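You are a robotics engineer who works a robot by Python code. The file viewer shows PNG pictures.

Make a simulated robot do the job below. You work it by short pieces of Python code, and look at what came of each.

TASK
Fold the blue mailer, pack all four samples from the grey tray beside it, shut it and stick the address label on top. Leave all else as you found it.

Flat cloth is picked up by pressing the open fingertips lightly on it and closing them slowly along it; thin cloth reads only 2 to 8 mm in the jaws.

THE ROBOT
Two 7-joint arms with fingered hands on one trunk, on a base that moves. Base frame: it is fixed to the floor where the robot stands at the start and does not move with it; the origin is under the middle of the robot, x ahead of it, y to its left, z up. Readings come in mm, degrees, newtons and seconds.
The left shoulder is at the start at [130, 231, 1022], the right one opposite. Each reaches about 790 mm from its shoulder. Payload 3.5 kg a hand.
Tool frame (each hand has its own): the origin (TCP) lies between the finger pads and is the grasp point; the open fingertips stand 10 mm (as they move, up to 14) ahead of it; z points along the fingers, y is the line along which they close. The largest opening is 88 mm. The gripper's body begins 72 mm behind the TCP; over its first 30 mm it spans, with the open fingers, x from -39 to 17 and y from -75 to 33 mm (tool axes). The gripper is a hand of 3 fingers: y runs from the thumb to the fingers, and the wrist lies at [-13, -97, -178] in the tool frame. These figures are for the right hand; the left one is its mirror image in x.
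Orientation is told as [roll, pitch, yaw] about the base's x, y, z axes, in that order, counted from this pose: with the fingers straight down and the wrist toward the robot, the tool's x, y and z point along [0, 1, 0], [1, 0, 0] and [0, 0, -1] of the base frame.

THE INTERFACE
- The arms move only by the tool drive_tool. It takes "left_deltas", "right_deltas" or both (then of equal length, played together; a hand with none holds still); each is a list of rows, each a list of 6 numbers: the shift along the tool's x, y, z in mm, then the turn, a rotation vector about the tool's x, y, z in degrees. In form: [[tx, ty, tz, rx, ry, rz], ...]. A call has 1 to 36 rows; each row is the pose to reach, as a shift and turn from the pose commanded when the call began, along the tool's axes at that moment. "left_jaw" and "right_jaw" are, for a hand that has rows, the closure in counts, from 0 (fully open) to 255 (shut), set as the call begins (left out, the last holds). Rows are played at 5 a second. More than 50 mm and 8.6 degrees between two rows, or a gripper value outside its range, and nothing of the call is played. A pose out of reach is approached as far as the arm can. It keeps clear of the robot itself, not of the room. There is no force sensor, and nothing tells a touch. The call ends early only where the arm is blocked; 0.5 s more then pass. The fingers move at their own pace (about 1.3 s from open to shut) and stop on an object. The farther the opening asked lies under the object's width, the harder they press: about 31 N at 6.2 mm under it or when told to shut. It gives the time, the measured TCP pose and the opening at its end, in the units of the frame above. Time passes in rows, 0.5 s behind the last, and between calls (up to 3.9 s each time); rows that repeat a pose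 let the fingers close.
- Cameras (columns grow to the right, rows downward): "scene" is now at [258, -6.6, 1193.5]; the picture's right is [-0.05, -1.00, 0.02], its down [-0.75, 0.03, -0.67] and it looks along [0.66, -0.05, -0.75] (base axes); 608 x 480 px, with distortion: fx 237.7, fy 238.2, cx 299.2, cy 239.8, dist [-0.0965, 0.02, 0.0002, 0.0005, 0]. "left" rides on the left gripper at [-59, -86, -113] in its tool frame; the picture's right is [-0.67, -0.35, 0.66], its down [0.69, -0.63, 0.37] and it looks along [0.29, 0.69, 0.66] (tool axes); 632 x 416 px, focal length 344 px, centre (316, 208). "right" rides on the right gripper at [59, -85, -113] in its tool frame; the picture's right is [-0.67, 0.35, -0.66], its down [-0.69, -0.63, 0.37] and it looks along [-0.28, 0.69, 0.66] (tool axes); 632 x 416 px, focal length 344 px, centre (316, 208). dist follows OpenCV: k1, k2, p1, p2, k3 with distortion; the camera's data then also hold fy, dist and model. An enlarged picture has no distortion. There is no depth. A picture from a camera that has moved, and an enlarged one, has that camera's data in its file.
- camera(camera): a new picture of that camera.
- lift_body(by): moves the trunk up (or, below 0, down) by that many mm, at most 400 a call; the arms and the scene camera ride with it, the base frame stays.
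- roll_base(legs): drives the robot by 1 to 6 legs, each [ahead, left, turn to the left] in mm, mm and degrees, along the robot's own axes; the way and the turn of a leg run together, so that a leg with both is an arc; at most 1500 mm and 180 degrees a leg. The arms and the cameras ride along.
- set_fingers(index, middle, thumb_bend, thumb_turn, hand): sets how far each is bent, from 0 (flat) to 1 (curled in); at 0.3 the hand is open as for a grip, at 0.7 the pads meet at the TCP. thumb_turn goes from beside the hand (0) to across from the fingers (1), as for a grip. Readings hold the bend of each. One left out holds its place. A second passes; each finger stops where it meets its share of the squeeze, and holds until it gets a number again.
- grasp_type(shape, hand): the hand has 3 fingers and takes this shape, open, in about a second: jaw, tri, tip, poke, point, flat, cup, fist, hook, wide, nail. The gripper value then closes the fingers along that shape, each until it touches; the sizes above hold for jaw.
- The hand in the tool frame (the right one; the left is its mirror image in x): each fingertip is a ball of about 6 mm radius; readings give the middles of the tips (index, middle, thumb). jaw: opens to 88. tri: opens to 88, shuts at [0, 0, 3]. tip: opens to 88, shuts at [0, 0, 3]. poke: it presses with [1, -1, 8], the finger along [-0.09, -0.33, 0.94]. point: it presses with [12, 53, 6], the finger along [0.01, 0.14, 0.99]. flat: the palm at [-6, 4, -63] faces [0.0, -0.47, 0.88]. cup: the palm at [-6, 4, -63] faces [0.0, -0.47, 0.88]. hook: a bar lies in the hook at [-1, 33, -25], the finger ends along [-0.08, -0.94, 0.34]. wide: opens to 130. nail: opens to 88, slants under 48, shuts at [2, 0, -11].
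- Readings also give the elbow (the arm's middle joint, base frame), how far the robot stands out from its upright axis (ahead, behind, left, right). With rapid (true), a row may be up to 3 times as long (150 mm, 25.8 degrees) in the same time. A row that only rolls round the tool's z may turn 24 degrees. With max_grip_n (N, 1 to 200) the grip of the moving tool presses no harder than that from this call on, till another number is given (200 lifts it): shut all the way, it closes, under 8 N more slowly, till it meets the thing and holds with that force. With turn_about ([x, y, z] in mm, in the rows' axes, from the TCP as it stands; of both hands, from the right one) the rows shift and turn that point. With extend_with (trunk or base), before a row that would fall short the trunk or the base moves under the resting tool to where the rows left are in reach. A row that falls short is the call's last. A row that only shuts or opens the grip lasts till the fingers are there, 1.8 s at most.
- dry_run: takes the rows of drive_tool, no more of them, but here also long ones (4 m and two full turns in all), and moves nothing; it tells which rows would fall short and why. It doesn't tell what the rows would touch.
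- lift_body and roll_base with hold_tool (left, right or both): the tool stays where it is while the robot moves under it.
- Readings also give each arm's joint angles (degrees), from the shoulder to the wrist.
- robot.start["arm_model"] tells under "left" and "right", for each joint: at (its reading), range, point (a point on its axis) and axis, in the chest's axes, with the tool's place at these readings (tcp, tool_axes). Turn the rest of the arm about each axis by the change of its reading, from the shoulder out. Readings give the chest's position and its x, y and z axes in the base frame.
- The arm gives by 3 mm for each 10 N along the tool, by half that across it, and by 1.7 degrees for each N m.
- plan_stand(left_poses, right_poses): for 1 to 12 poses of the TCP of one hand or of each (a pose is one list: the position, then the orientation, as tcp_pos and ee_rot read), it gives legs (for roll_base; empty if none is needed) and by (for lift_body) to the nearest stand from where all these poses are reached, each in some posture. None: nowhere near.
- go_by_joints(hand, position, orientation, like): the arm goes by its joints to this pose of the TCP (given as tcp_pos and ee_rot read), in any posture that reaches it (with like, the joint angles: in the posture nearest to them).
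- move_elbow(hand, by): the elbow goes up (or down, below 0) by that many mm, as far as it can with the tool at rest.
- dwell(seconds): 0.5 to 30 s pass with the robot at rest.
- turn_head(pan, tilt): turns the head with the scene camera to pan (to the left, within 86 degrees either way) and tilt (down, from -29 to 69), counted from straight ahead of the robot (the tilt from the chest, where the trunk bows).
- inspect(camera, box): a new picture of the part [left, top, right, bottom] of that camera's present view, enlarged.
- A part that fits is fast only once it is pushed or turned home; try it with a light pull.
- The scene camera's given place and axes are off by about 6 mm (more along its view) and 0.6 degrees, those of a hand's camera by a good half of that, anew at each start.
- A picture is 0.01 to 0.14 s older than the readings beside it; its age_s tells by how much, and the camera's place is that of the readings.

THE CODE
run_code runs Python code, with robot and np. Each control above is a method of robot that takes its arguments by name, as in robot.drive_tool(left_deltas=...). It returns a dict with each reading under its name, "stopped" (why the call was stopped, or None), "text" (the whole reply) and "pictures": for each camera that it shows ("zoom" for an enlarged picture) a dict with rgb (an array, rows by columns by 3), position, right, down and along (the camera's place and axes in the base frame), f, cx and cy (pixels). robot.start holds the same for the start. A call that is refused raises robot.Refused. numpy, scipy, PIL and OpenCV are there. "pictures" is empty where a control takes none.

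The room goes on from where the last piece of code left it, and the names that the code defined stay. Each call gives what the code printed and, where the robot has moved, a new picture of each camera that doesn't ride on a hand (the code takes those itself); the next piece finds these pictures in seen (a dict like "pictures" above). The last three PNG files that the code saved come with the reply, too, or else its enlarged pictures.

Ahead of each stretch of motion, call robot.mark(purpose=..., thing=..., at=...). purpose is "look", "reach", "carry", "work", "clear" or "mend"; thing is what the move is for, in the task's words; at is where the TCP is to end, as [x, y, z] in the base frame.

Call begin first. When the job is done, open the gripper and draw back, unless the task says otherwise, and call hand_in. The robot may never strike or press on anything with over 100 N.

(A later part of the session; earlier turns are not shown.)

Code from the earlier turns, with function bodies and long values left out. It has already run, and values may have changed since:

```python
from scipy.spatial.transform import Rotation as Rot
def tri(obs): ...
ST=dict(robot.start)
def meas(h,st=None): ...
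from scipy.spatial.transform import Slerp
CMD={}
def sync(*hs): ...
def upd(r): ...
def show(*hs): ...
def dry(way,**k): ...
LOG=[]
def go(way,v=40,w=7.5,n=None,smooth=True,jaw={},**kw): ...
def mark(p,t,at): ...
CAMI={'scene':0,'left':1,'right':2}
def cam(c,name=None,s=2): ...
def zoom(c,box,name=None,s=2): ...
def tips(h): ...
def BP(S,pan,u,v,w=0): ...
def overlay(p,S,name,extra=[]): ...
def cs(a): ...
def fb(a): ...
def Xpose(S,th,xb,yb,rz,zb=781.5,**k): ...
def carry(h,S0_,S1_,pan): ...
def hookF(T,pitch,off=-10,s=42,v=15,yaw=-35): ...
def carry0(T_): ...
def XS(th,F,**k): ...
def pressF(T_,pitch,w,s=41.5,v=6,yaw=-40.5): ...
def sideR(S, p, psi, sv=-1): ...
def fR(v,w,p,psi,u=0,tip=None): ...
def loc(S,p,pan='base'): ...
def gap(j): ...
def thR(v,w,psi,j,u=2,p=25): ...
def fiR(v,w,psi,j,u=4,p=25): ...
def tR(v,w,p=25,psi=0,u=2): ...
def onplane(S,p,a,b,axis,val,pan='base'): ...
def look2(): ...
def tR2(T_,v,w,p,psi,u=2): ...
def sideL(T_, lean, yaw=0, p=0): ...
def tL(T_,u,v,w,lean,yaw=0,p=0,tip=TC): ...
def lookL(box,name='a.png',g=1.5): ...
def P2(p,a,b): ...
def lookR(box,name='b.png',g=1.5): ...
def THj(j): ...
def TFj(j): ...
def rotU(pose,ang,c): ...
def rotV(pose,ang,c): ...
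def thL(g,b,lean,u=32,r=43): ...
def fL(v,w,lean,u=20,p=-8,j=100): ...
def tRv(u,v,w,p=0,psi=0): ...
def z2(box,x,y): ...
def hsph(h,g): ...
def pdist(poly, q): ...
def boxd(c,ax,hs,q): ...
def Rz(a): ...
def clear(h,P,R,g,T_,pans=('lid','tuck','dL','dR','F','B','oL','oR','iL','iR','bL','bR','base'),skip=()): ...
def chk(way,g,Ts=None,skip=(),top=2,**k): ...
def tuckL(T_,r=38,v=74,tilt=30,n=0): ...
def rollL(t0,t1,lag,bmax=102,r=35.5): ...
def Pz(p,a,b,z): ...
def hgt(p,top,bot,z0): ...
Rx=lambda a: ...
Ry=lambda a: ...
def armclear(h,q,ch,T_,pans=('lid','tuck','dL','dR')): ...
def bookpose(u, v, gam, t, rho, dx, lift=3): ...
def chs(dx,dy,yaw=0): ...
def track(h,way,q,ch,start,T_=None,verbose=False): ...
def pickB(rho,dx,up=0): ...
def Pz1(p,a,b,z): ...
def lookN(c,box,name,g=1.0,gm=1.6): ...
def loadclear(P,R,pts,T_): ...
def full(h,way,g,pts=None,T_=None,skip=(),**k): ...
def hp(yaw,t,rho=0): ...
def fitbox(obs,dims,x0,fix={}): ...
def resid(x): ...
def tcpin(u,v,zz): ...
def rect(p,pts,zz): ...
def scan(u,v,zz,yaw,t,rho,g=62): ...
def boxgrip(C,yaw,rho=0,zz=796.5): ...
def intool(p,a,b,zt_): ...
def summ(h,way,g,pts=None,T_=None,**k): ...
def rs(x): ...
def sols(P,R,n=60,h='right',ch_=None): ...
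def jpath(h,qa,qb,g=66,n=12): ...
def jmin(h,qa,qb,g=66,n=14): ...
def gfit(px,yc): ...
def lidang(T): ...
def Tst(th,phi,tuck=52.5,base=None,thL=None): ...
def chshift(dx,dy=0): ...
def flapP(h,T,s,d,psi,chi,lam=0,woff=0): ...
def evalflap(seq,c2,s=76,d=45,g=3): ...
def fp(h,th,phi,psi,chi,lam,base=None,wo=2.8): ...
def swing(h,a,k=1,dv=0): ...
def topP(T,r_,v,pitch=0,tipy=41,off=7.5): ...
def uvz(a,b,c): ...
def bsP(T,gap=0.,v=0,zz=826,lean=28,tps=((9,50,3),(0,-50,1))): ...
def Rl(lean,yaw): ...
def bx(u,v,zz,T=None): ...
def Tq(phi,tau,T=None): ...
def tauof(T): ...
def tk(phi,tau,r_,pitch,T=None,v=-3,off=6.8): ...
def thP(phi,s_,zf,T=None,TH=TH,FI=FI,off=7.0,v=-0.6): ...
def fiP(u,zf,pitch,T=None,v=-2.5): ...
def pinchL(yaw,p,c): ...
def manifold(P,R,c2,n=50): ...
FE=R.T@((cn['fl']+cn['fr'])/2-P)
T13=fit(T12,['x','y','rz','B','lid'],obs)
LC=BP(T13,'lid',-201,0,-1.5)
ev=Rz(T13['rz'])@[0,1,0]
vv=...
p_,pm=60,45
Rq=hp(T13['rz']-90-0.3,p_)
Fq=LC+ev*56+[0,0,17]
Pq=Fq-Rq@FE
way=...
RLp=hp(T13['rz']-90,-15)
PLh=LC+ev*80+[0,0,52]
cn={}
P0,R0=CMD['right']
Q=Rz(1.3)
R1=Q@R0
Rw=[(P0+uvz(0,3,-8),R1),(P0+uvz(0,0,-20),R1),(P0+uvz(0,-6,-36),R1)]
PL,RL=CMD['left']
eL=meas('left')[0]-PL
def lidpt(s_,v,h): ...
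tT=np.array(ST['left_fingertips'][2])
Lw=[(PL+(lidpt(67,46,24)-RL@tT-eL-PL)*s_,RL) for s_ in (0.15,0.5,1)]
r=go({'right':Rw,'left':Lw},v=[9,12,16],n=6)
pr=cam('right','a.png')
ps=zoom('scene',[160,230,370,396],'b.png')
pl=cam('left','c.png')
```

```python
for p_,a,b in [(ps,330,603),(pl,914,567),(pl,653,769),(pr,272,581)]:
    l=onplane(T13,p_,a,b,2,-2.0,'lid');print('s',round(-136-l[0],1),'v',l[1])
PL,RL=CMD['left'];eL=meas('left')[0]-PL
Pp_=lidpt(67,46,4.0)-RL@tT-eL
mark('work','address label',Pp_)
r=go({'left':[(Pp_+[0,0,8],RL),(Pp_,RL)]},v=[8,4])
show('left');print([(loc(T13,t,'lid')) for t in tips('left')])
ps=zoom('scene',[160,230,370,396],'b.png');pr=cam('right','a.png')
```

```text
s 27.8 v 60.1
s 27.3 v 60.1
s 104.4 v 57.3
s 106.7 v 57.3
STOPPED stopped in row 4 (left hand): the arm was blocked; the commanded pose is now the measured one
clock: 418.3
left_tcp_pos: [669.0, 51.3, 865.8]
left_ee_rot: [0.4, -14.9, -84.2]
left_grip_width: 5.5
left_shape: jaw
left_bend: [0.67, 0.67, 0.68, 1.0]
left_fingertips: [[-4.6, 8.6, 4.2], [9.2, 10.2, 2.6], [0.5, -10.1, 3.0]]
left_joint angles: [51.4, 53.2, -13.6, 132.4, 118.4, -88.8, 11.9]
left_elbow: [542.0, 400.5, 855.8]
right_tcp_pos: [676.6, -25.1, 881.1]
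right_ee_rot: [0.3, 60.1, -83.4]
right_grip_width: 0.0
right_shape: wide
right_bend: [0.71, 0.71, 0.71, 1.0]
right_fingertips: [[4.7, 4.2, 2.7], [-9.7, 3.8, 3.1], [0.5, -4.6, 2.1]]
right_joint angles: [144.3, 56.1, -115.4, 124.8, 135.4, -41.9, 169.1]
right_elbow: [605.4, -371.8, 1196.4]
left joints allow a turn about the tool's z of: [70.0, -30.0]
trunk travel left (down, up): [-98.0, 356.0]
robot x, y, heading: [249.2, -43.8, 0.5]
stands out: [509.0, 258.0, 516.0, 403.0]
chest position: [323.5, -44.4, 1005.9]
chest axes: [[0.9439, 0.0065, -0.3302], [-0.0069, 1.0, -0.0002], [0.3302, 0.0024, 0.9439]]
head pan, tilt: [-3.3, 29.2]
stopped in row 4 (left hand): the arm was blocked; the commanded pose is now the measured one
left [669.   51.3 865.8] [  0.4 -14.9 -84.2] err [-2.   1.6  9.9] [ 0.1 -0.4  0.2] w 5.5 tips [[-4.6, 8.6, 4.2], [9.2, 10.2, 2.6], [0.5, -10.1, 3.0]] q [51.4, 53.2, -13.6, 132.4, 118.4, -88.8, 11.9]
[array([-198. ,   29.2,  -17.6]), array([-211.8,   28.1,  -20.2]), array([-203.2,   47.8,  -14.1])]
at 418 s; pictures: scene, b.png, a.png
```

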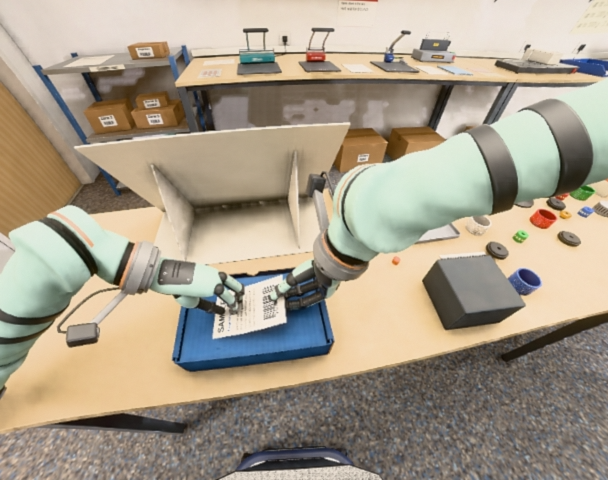

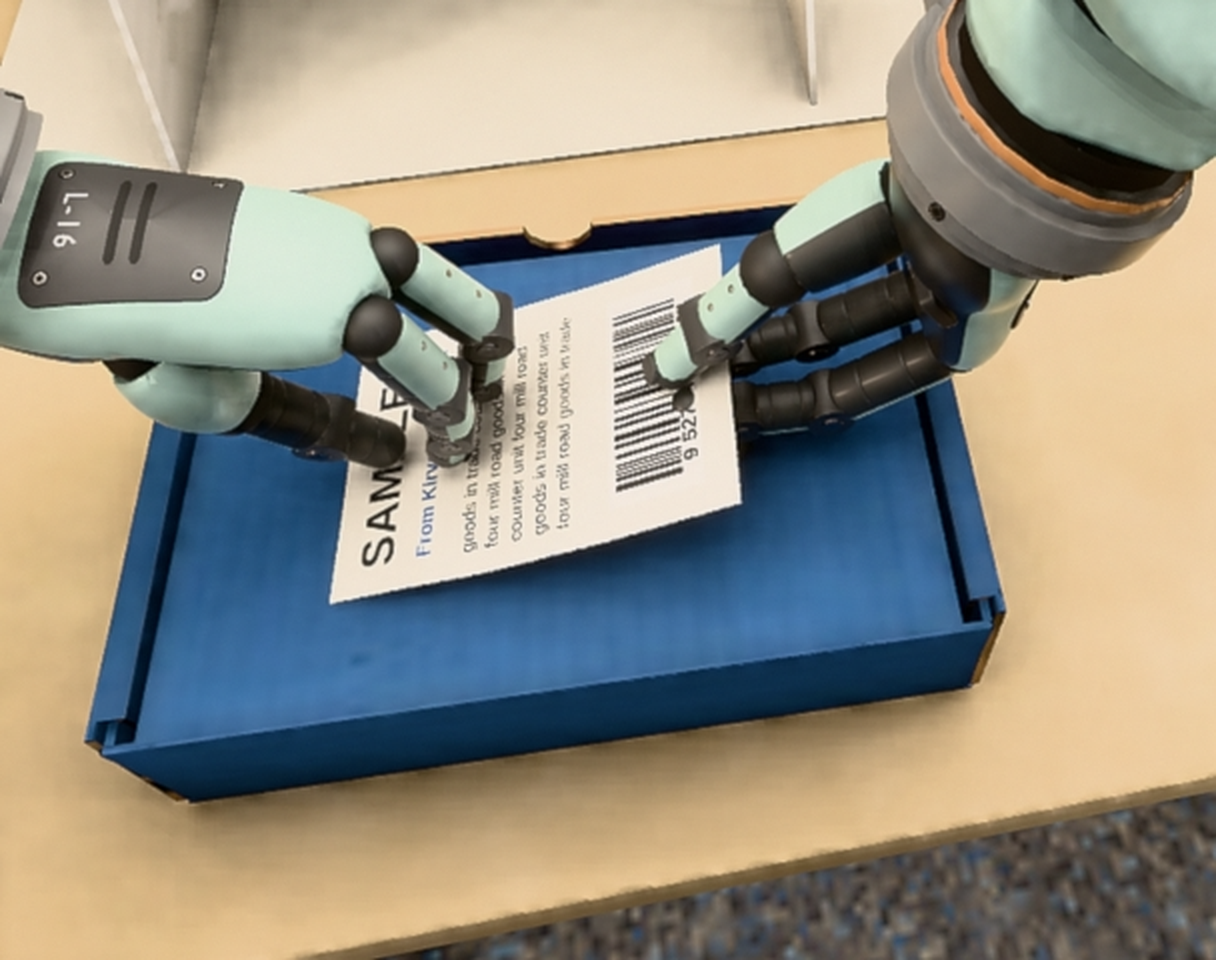

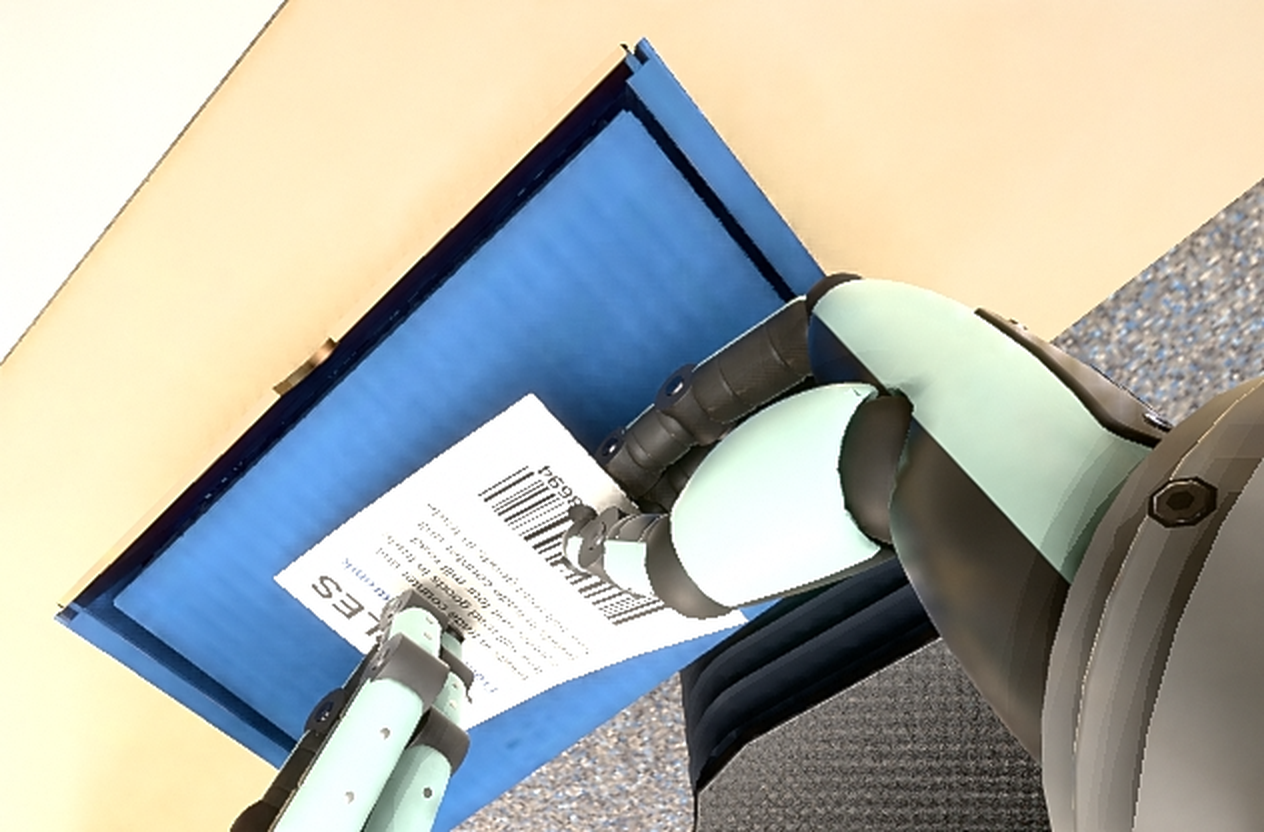

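```python
p0=seen['scene'];p0['cam']=CAMI['scene']
print('table left edge',Pz(p0,2*160,2*208,779),Pz(p0,2*90,2*214,779),Pz(p0,0,2*335,779),Pz(p0,0,2*432,779))
mark('mend','left elbow near the table',meas('left')[0])
r=upd(robot.move_elbow(hand='left',by=110));print(r['stopped'],ST['left_elbow']);sync('left');show()
```

```text
table left edge [1004.   306.8  779. ] [988.5 504.2 779. ] [658.  494.6 779. ] [521.7 376.2 779. ]
None [539.4, 445.3, 959.9]
left [669.2  51.7 865.7] [  0.4 -14.8 -84.2] err [0. 0. 0.] [0. 0. 0.] w 5.5 tips [[-4.6, 8.6, 4.2], [8.7, 9.9, 2.7], [0.5, -10.1, 3.0]] q [63.7, 74.1, -34.4, 133.2, 118.7, -59.7, -1.6]
right [676.6 -24.9 880.8] [  0.3  60.1 -83.4] err [-1.5  2.   2.5] [ 0.1 -0.1 -0.3] w 0.0 tips [[4.7, 4.2, 2.7], [-9.7, 3.8, 3.1], [0.5, -4.6, 2.1]] q [144.3, 56.1, -115.4, 124.7, 135.4, -41.9, 169.1]
at 419 s; pictures: scene
```

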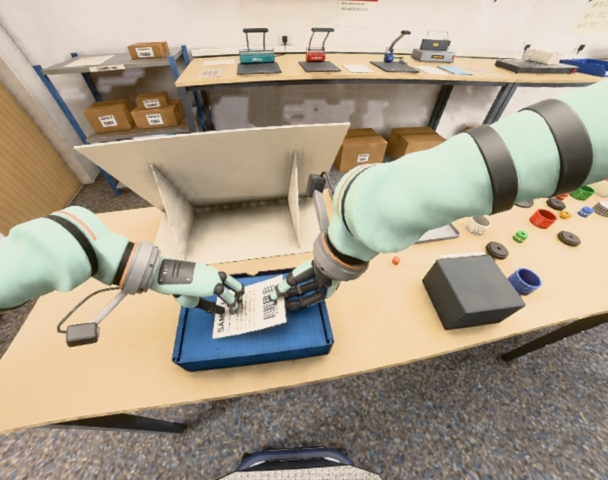

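```python
PL,RL=CMD['left']
Pp_=lidpt(67,46,4.0)-RL@tT
mark('work','address label',Pp_)
r=go({'left':[(Pp_,RL)]},v=3.5)
show('left');print([(loc(T13,t,'lid')) for t in tips('left')],ST['left_elbow'])
ps=zoom('scene',[160,230,370,396],'b.png');pr=cam('right','a.png')
```

```text
left [667.1  51.7 862.1] [  0.4 -14.8 -84.2] err [-1.4  2.2  4.8] [-0.  0.  0.] w 7.1 tips [[-4.6, 8.6, 4.2], [8.7, 9.9, 2.7], [-0.4, -8.2, 1.4]] q [62.9, 73.7, -34.7, 133.2, 117.8, -59.5, -1.8]
[array([-196.2,   29.8,  -13.8]), array([-209.6,   28.9,  -16.2]), array([-200.5,   46.9,  -12.4])] [541.8, 445.2, 957.9]
at 420 s; pictures: scene, b.png, a.png
```

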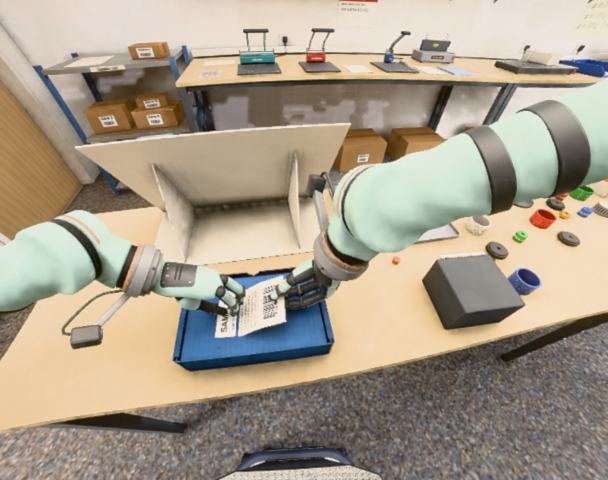

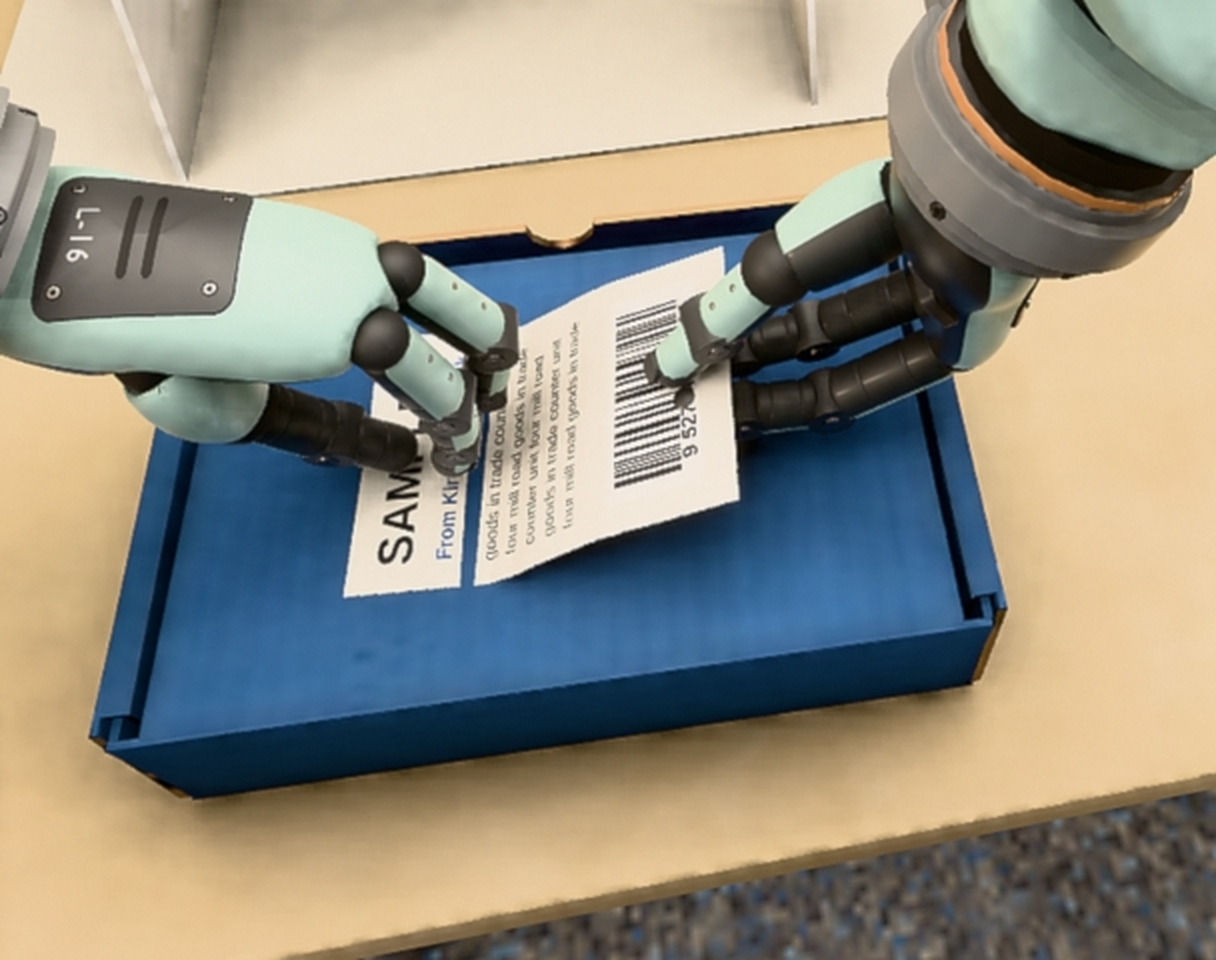

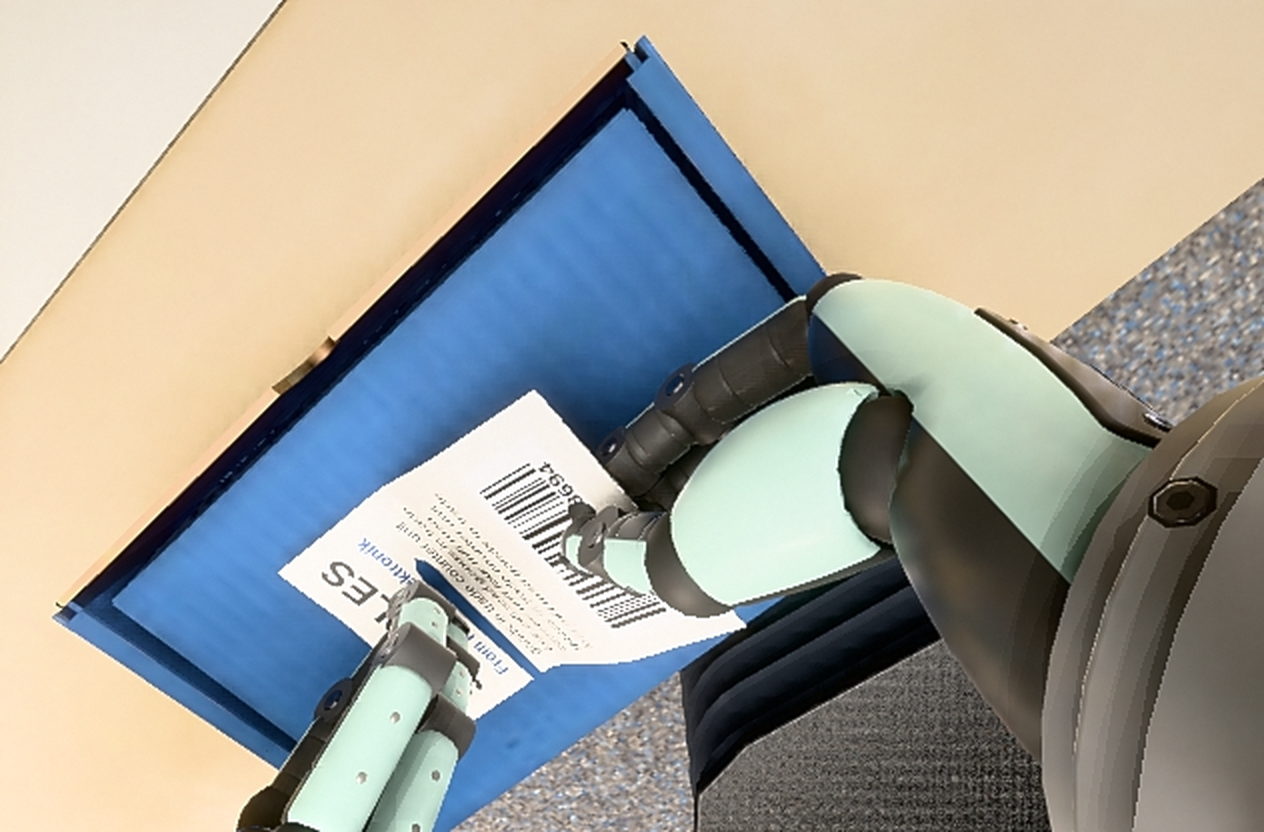

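```python
P0,R0=CMD['right']
way=[(P0+uvz(0,-1,1),R0),(P0+uvz(0,-16,4),R0),(P0+uvz(0,-48,12),R0),(np.array([680,-150,935.]),hp(-68,54)),(np.array([680,-225,975.]),hp(-48,44))]
vv=[1.3,9,18,30,30]
dry({'right':way},v=vv,w=6)
mark('clear','address label',way[-1][0])
r=go({'right':way},v=vv,w=6,jaw={'right':215})
show()
ps=zoom('scene',[160,230,370,396],'b.png');pl=cam('left','c.png')
```

```text
12 rows: every row is in reach
right fingertips at the last pose, as now bent (base frame): [[681.0, -221.0, 972.0], [670.0, -230.0, 973.0], [674.0, -220.0, 979.0]]
left [666.7  46.9 861.7] [  0.4 -15.  -84.2] err [-1.8 -2.6  4.4] [-0.2 -0.   0. ] w 7.7 tips [[-4.6, 8.6, 4.2], [8.7, 9.9, 2.7], [0.1, -9.8, 1.3]] q [63.0, 73.2, -35.0, 133.1, 117.2, -59.2, -1.6]
right [ 674.6 -224.6  976.3] [  0.3  43.8 -48. ] err [-5.4  0.4  1.3] [-0.  -0.3 -0.2] w 22.0 tips [[5.3, 16.2, 3.0], [-8.7, 15.7, 2.8], [-0.6, -17.3, 2.4]] q [149.9, 85.3, -110.1, 118.6, 159.2, -101.3, 135.1]
at 424 s; pictures: scene, b.png, c.png
```

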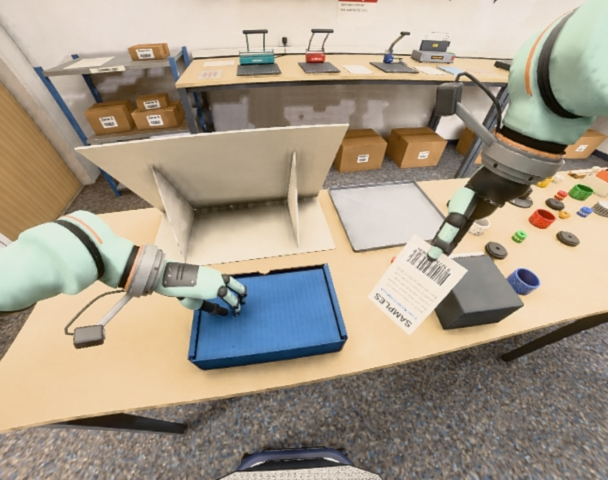

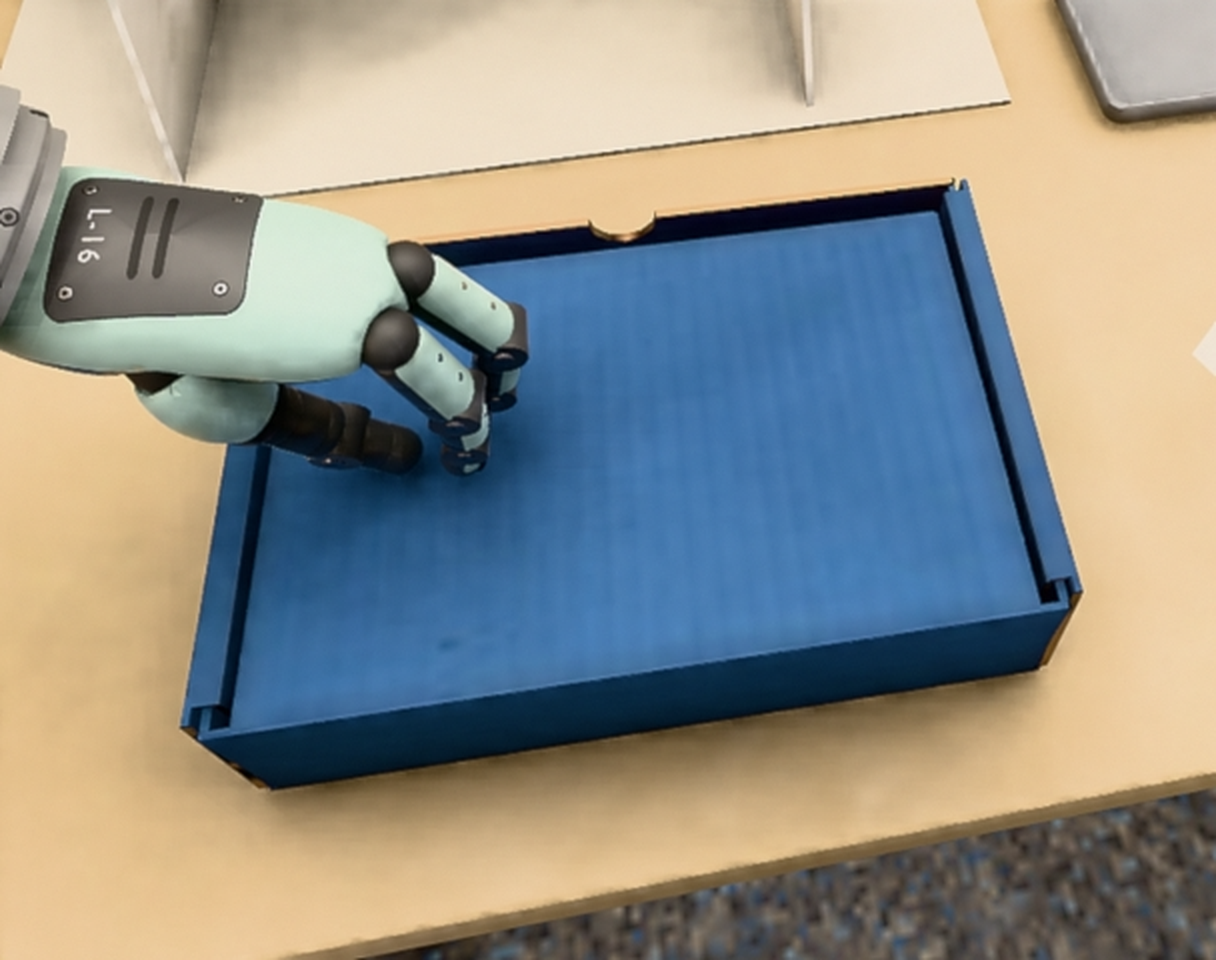

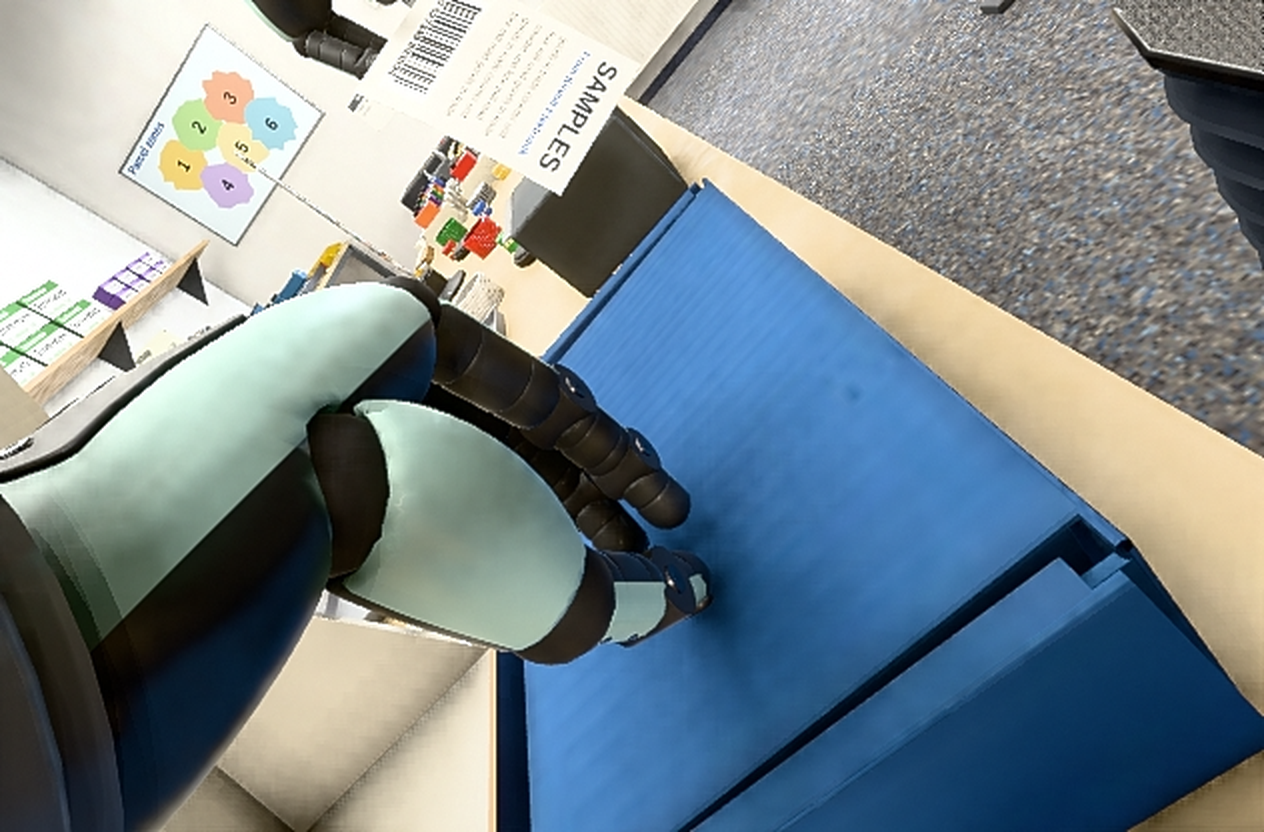

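```python
pr=cam('right','r.png'); pl=cam('left','l.png'); psn=cam('scene','s.png')
print(meas('right'), meas('left')); print(tips('right'))
```

```text
(array([ 674.6, -224.6,  976.3]), array([[ 0.7,  0.5, -0.5],
       [ 0.7, -0.5,  0.5],
       [ 0. , -0.7, -0.7]])) (array([666.7,  46.9, 861.7]), array([[ 1. ,  0.1,  0. ],
       [ 0.1, -1. , -0.3],
       [ 0. ,  0.3, -1. ]]))
[[ 685.  -228.2  962.9]
 [ 674.4 -237.4  963.4]
 [ 664.7 -214.5  986.5]]
at 426 s; pictures: r.png, l.png, s.png
```

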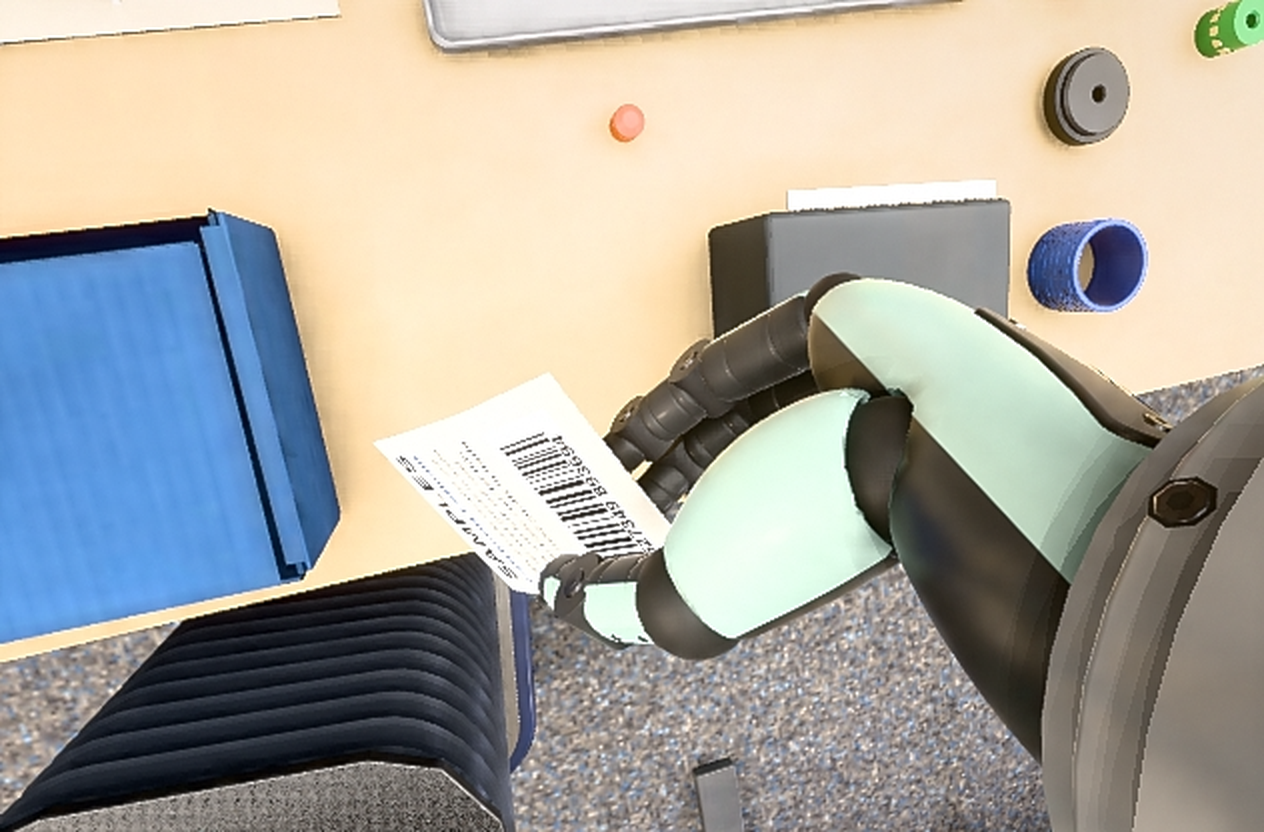

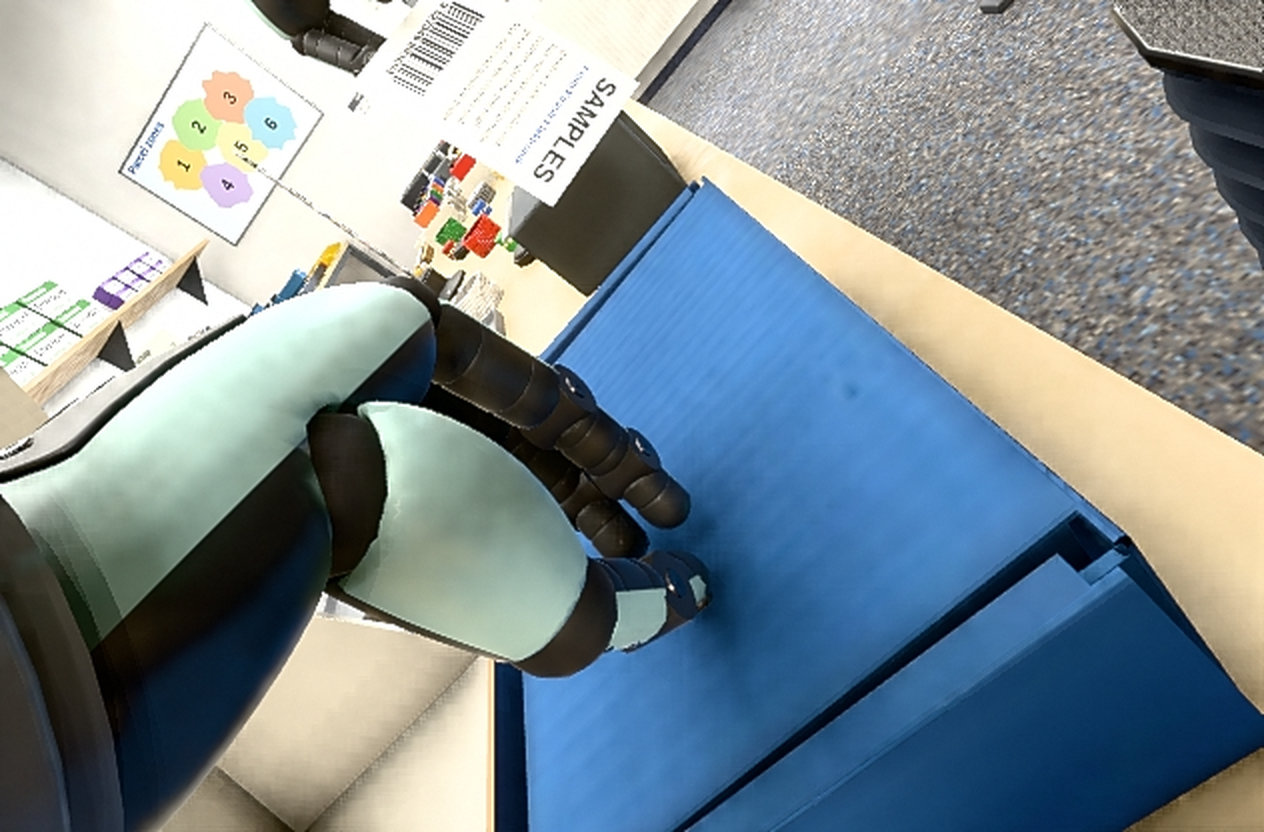

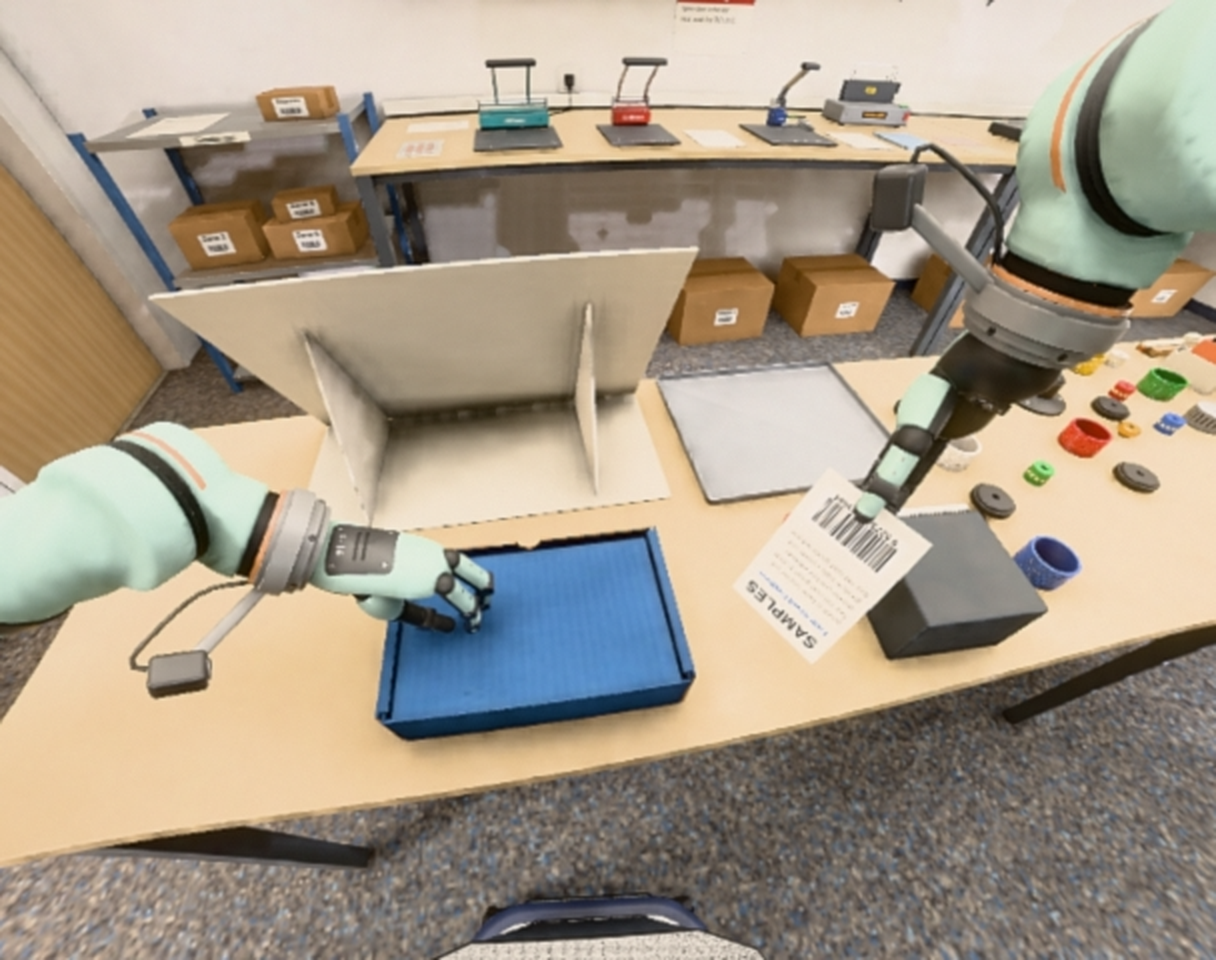

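```python
zr=zoom('right',[170,170,360,310],'a.png'); zl=zoom('left',[130,0,330,130],'b.png'); zs=zoom('scene',[350,215,490,345],'c.png')
print(ST['right_fingertips'], ST['right_grip_width'], [k for k in ST])
print(LOG[-1]); print(LOG[-2]); print(LOG[-3])
```

```text
[[5.3, 16.2, 3.0], [-8.7, 15.7, 2.8], [-0.6, -17.3, 2.4]] 22.0 ['stopped', 'text', 'clock', 'left_tcp_pos', 'left_ee_rot', 'left_grip_width', 'left_shape', 'left_bend', 'left_fingertips', 'left_joint angles', 'left_elbow', 'right_tcp_pos', 'right_ee_rot', 'right_grip_width', 'right_shape', 'right_bend', 'right_fingertips', 'right_joint angles', 'right_elbow', 'trunk travel left (down, up)', 'robot x, y, heading', 'stands out', 'chest position', 'chest axes', 'head pan, tilt', 'pictures', 'arm_model', "left joints allow a turn about the tool's z of", "right joints allow a turn about the tool's z of", 'cut short', 'right hand out of reach, approached as far as the arm can', 'stopped in row 4 (left hand)']
clock: 423.3
left_tcp_pos: [666.7, 46.9, 861.7]
left_ee_rot: [0.4, -15.0, -84.2]
left_grip_width: 7.7
left_shape: jaw
left_bend: [0.67, 0.67, 0.66, 1.0]
left_fingertips: [[-4.6, 8.6, 4.2], [8.7, 9.9, 2.7], [0.1, -9.8, 1.3]]
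left_joint angles: [63.0, 73.2, -35.0, 133.1, 117.2, -59.2, -1.6]
left_elbow: [541.4, 442.5, 956.9]
right_tcp_pos: [674.6, -224.6, 976.3]
right_ee_rot: [0.3, 43.8, -48.0]
right_grip_width: 22.0
right_shape: wide
right_bend: [0.62, 0.61, 0.6, 1.0]
right_fingertips: [[5.3, 16.2, 3.0], [-8.7, 15.7, 2.8], [-0.6, -17.3, 2.4]]
right_joint angles: [149.9, 85.3, -110.1, 118.6, 159.2, -101.3, 135.1]
right_elbow: [513.9, -494.5, 1179.7]
right joints allow a turn about the tool's z of: [0.0, -80.0]
trunk travel left (down, up): [-98.0, 356.0]
robot x, y, heading: [249.2, -43.8, 0.5]
stands out: [501.0, 258.0, 552.0, 528.0]
chest position: [321.6, -44.9, 1007.3]
chest axes: [[0.9447, 0.0068, -0.3279], [-0.0068, 1.0, 0.0012], [0.3279, 0.0011, 0.9447]]
head pan, tilt: [-3.3, 29.2]
clock: 420.4
left_tcp_pos: [667.1, 51.7, 862.1]
left_ee_rot: [0.4, -14.8, -84.2]
left_grip_width: 7.1
left_shape: jaw
left_bend: [0.67, 0.67, 0.66, 1.0]
left_fingertips: [[-4.6, 8.6, 4.2], [8.7, 9.9, 2.7], [-0.4, -8.2, 1.4]]
left_joint angles: [62.9, 73.7, -34.7, 133.2, 117.8, -59.5, -1.8]
left_elbow: [541.8, 445.2, 957.9]
right_tcp_pos: [676.3, -24.6, 880.6]
right_ee_rot: [0.2, 60.0, -83.5]
right_grip_width: 0.0
right_shape: wide
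right_bend: [0.71, 0.71, 0.71, 1.0]
right_fingertips: [[4.7, 4.2, 2.7], [-9.0, 3.4, 2.6], [0.5, -4.6, 2.1]]
right_joint angles: [144.1, 56.1, -115.4, 124.6, 135.4, -42.0, 168.9]
right_elbow: [607.2, -373.5, 1197.3]
left joints allow a turn about the tool's z of: [80.0, -30.0]
trunk travel left (down, up): [-98.0, 356.0]
robot x, y, heading: [249.2, -43.8, 0.5]
stands out: [509.0, 258.0, 555.0, 403.0]
chest position: [321.7, -42.8, 1006.6]
chest axes: [[0.9442, 0.0062, -0.3292], [-0.0069, 1.0, -0.001], [0.3292, 0.0033, 0.9443]]
head pan, tilt: [-3.3, 29.2]
clock: 418.3
left_tcp_pos: [669.0, 51.3, 865.8]
left_ee_rot: [0.4, -14.9, -84.2]
left_grip_width: 5.5
left_shape: jaw
left_bend: [0.67, 0.67, 0.68, 1.0]
left_fingertips: [[-4.6, 8.6, 4.2], [9.2, 10.2, 2.6], [0.5, -10.1, 3.0]]
left_joint angles: [51.4, 53.2, -13.6, 132.4, 118.4, -88.8, 11.9]
left_elbow: [542.0, 400.5, 855.8]
right_tcp_pos: [676.6, -25.1, 881.1]
right_ee_rot: [0.3, 60.1, -83.4]
right_grip_width: 0.0
right_shape: wide
right_bend: [0.71, 0.71, 0.71, 1.0]
right_fingertips: [[4.7, 4.2, 2.7], [-9.7, 3.8, 3.1], [0.5, -4.6, 2.1]]
right_joint angles: [144.3, 56.1, -115.4, 124.8, 135.4, -41.9, 169.1]
right_elbow: [605.4, -371.8, 1196.4]
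left joints allow a turn about the tool's z of: [70.0, -30.0]
trunk travel left (down, up): [-98.0, 356.0]
robot x, y, heading: [249.2, -43.8, 0.5]
stands out: [509.0, 258.0, 516.0, 403.0]
chest position: [323.5, -44.4, 1005.9]
chest axes: [[0.9439, 0.0065, -0.3302], [-0.0069, 1.0, -0.0002], [0.3302, 0.0024, 0.9439]]
head pan, tilt: [-3.3, 29.2]
stopped in row 4 (left hand): the arm was blocked; the commanded pose is now the measured one
at 426 s; pictures: a.png, b.png, c.png
```

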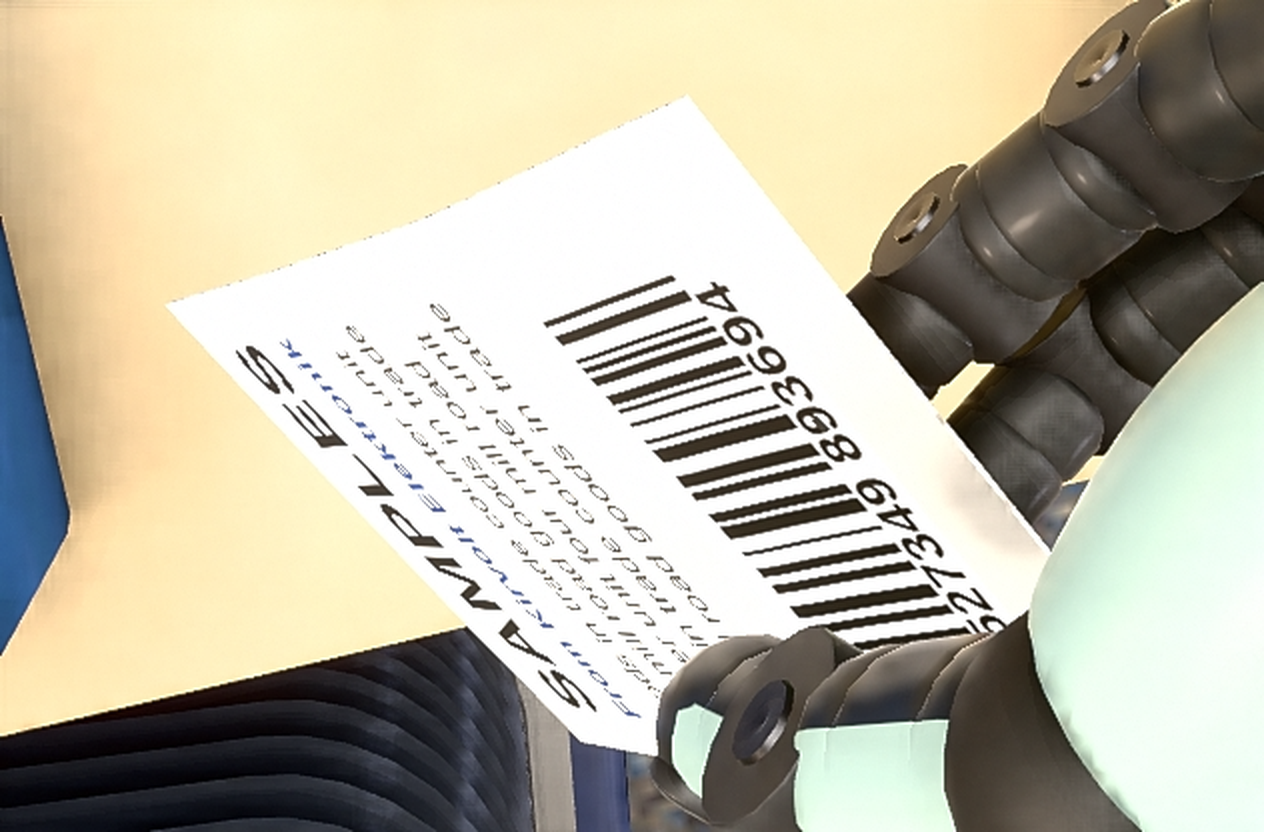

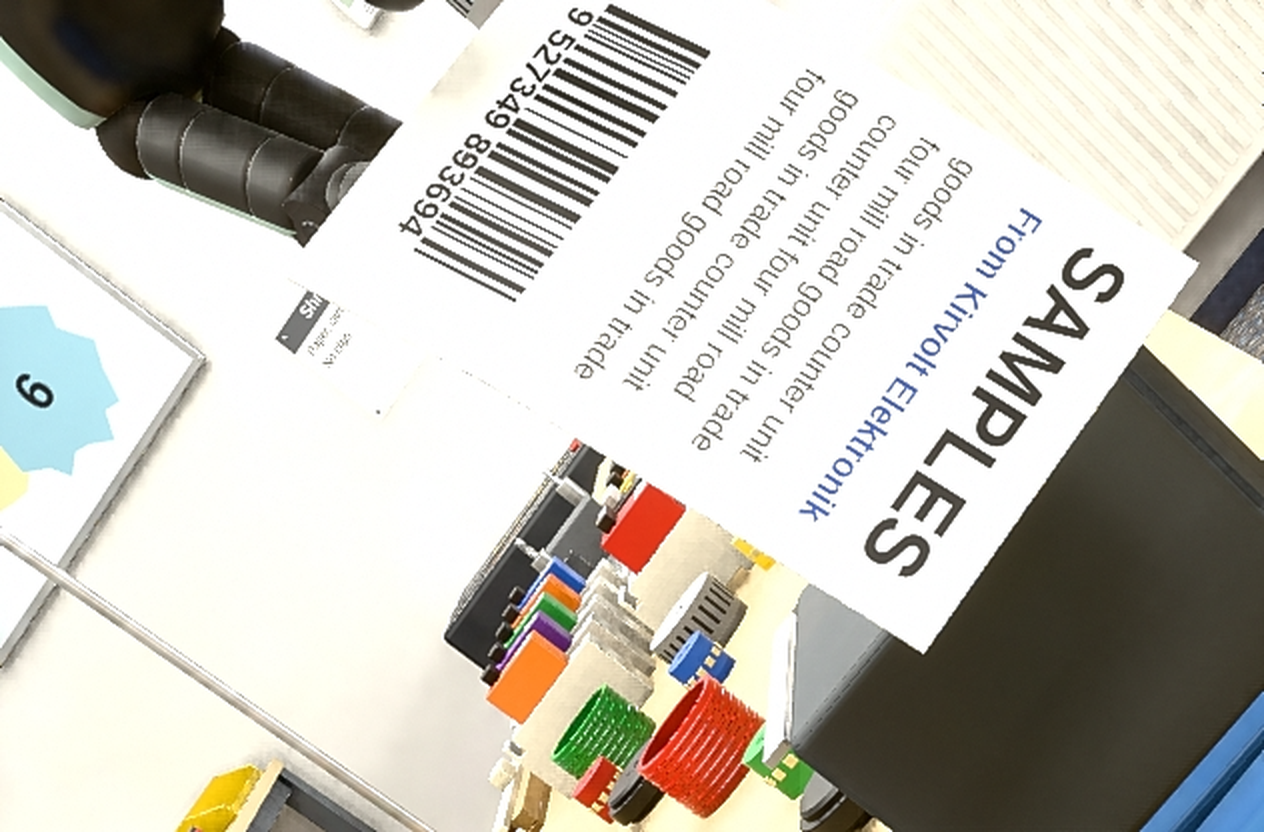

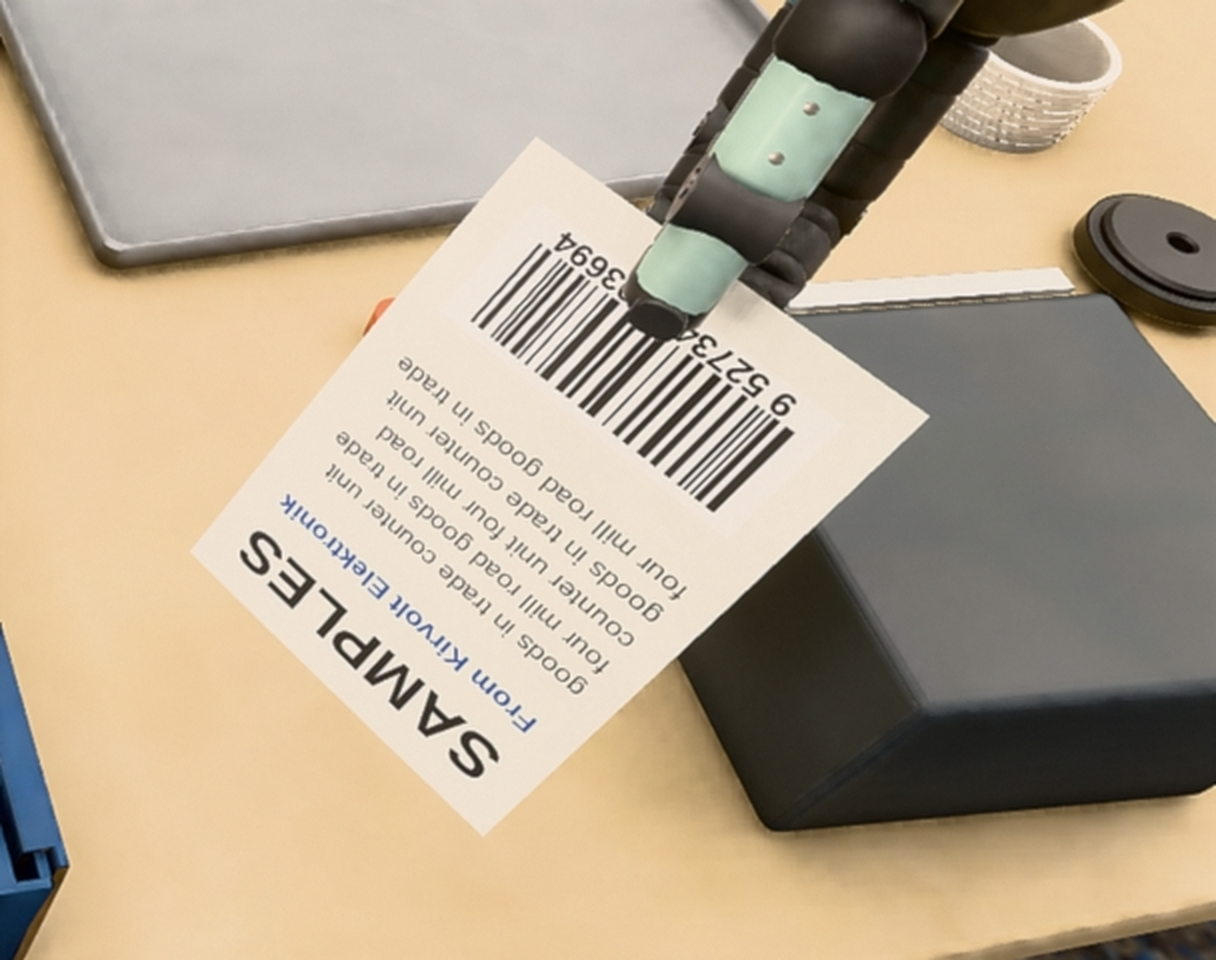

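```python
P,R=meas('right')
for nm,ob in dict(gfar=[P2(zr,687,96),P2(zs,537,137)],ffar=[P2(zr,166,303),P2(zs,191,551),P2(zl,927,654)],fnear=[P2(zr,582,742),P2(zs,484,835),P2(zl,1197,263)]).items():
    X=tri(ob); print(nm,X)
    X=X[0] if isinstance(X,tuple) else X
    print('  tool',(X-P)@R)
print(CMD['left'],CMD['right'])
ps=zoom('scene',[160,230,370,396],'c.png')
```

```text
gfar (array([ 711.7, -213.3,  972.8]), [0.0, 0.0])
  tool [35.2 14.3 -8.7]
ffar (array([ 679. , -161.5,  876.8]), [0.6, 0.3, 0.9])
  tool [ 45.   37.2 102.5]
fnear (array([ 617.1, -205.7,  874.4]), [0.3, 0.3, 0.5])
  tool [-30.7  32.6 109.7]
(array([668.5,  49.5, 857.3]), array([[ 1. ,  0.1,  0. ],
       [ 0.1, -1. , -0.3],
       [ 0. ,  0.3, -1. ]])) (array([ 680., -225.,  975.]), array([[ 0.7,  0.5, -0.5],
       [ 0.7, -0.5,  0.5],
       [-0. , -0.7, -0.7]]))
at 426 s; pictures: c.png
```

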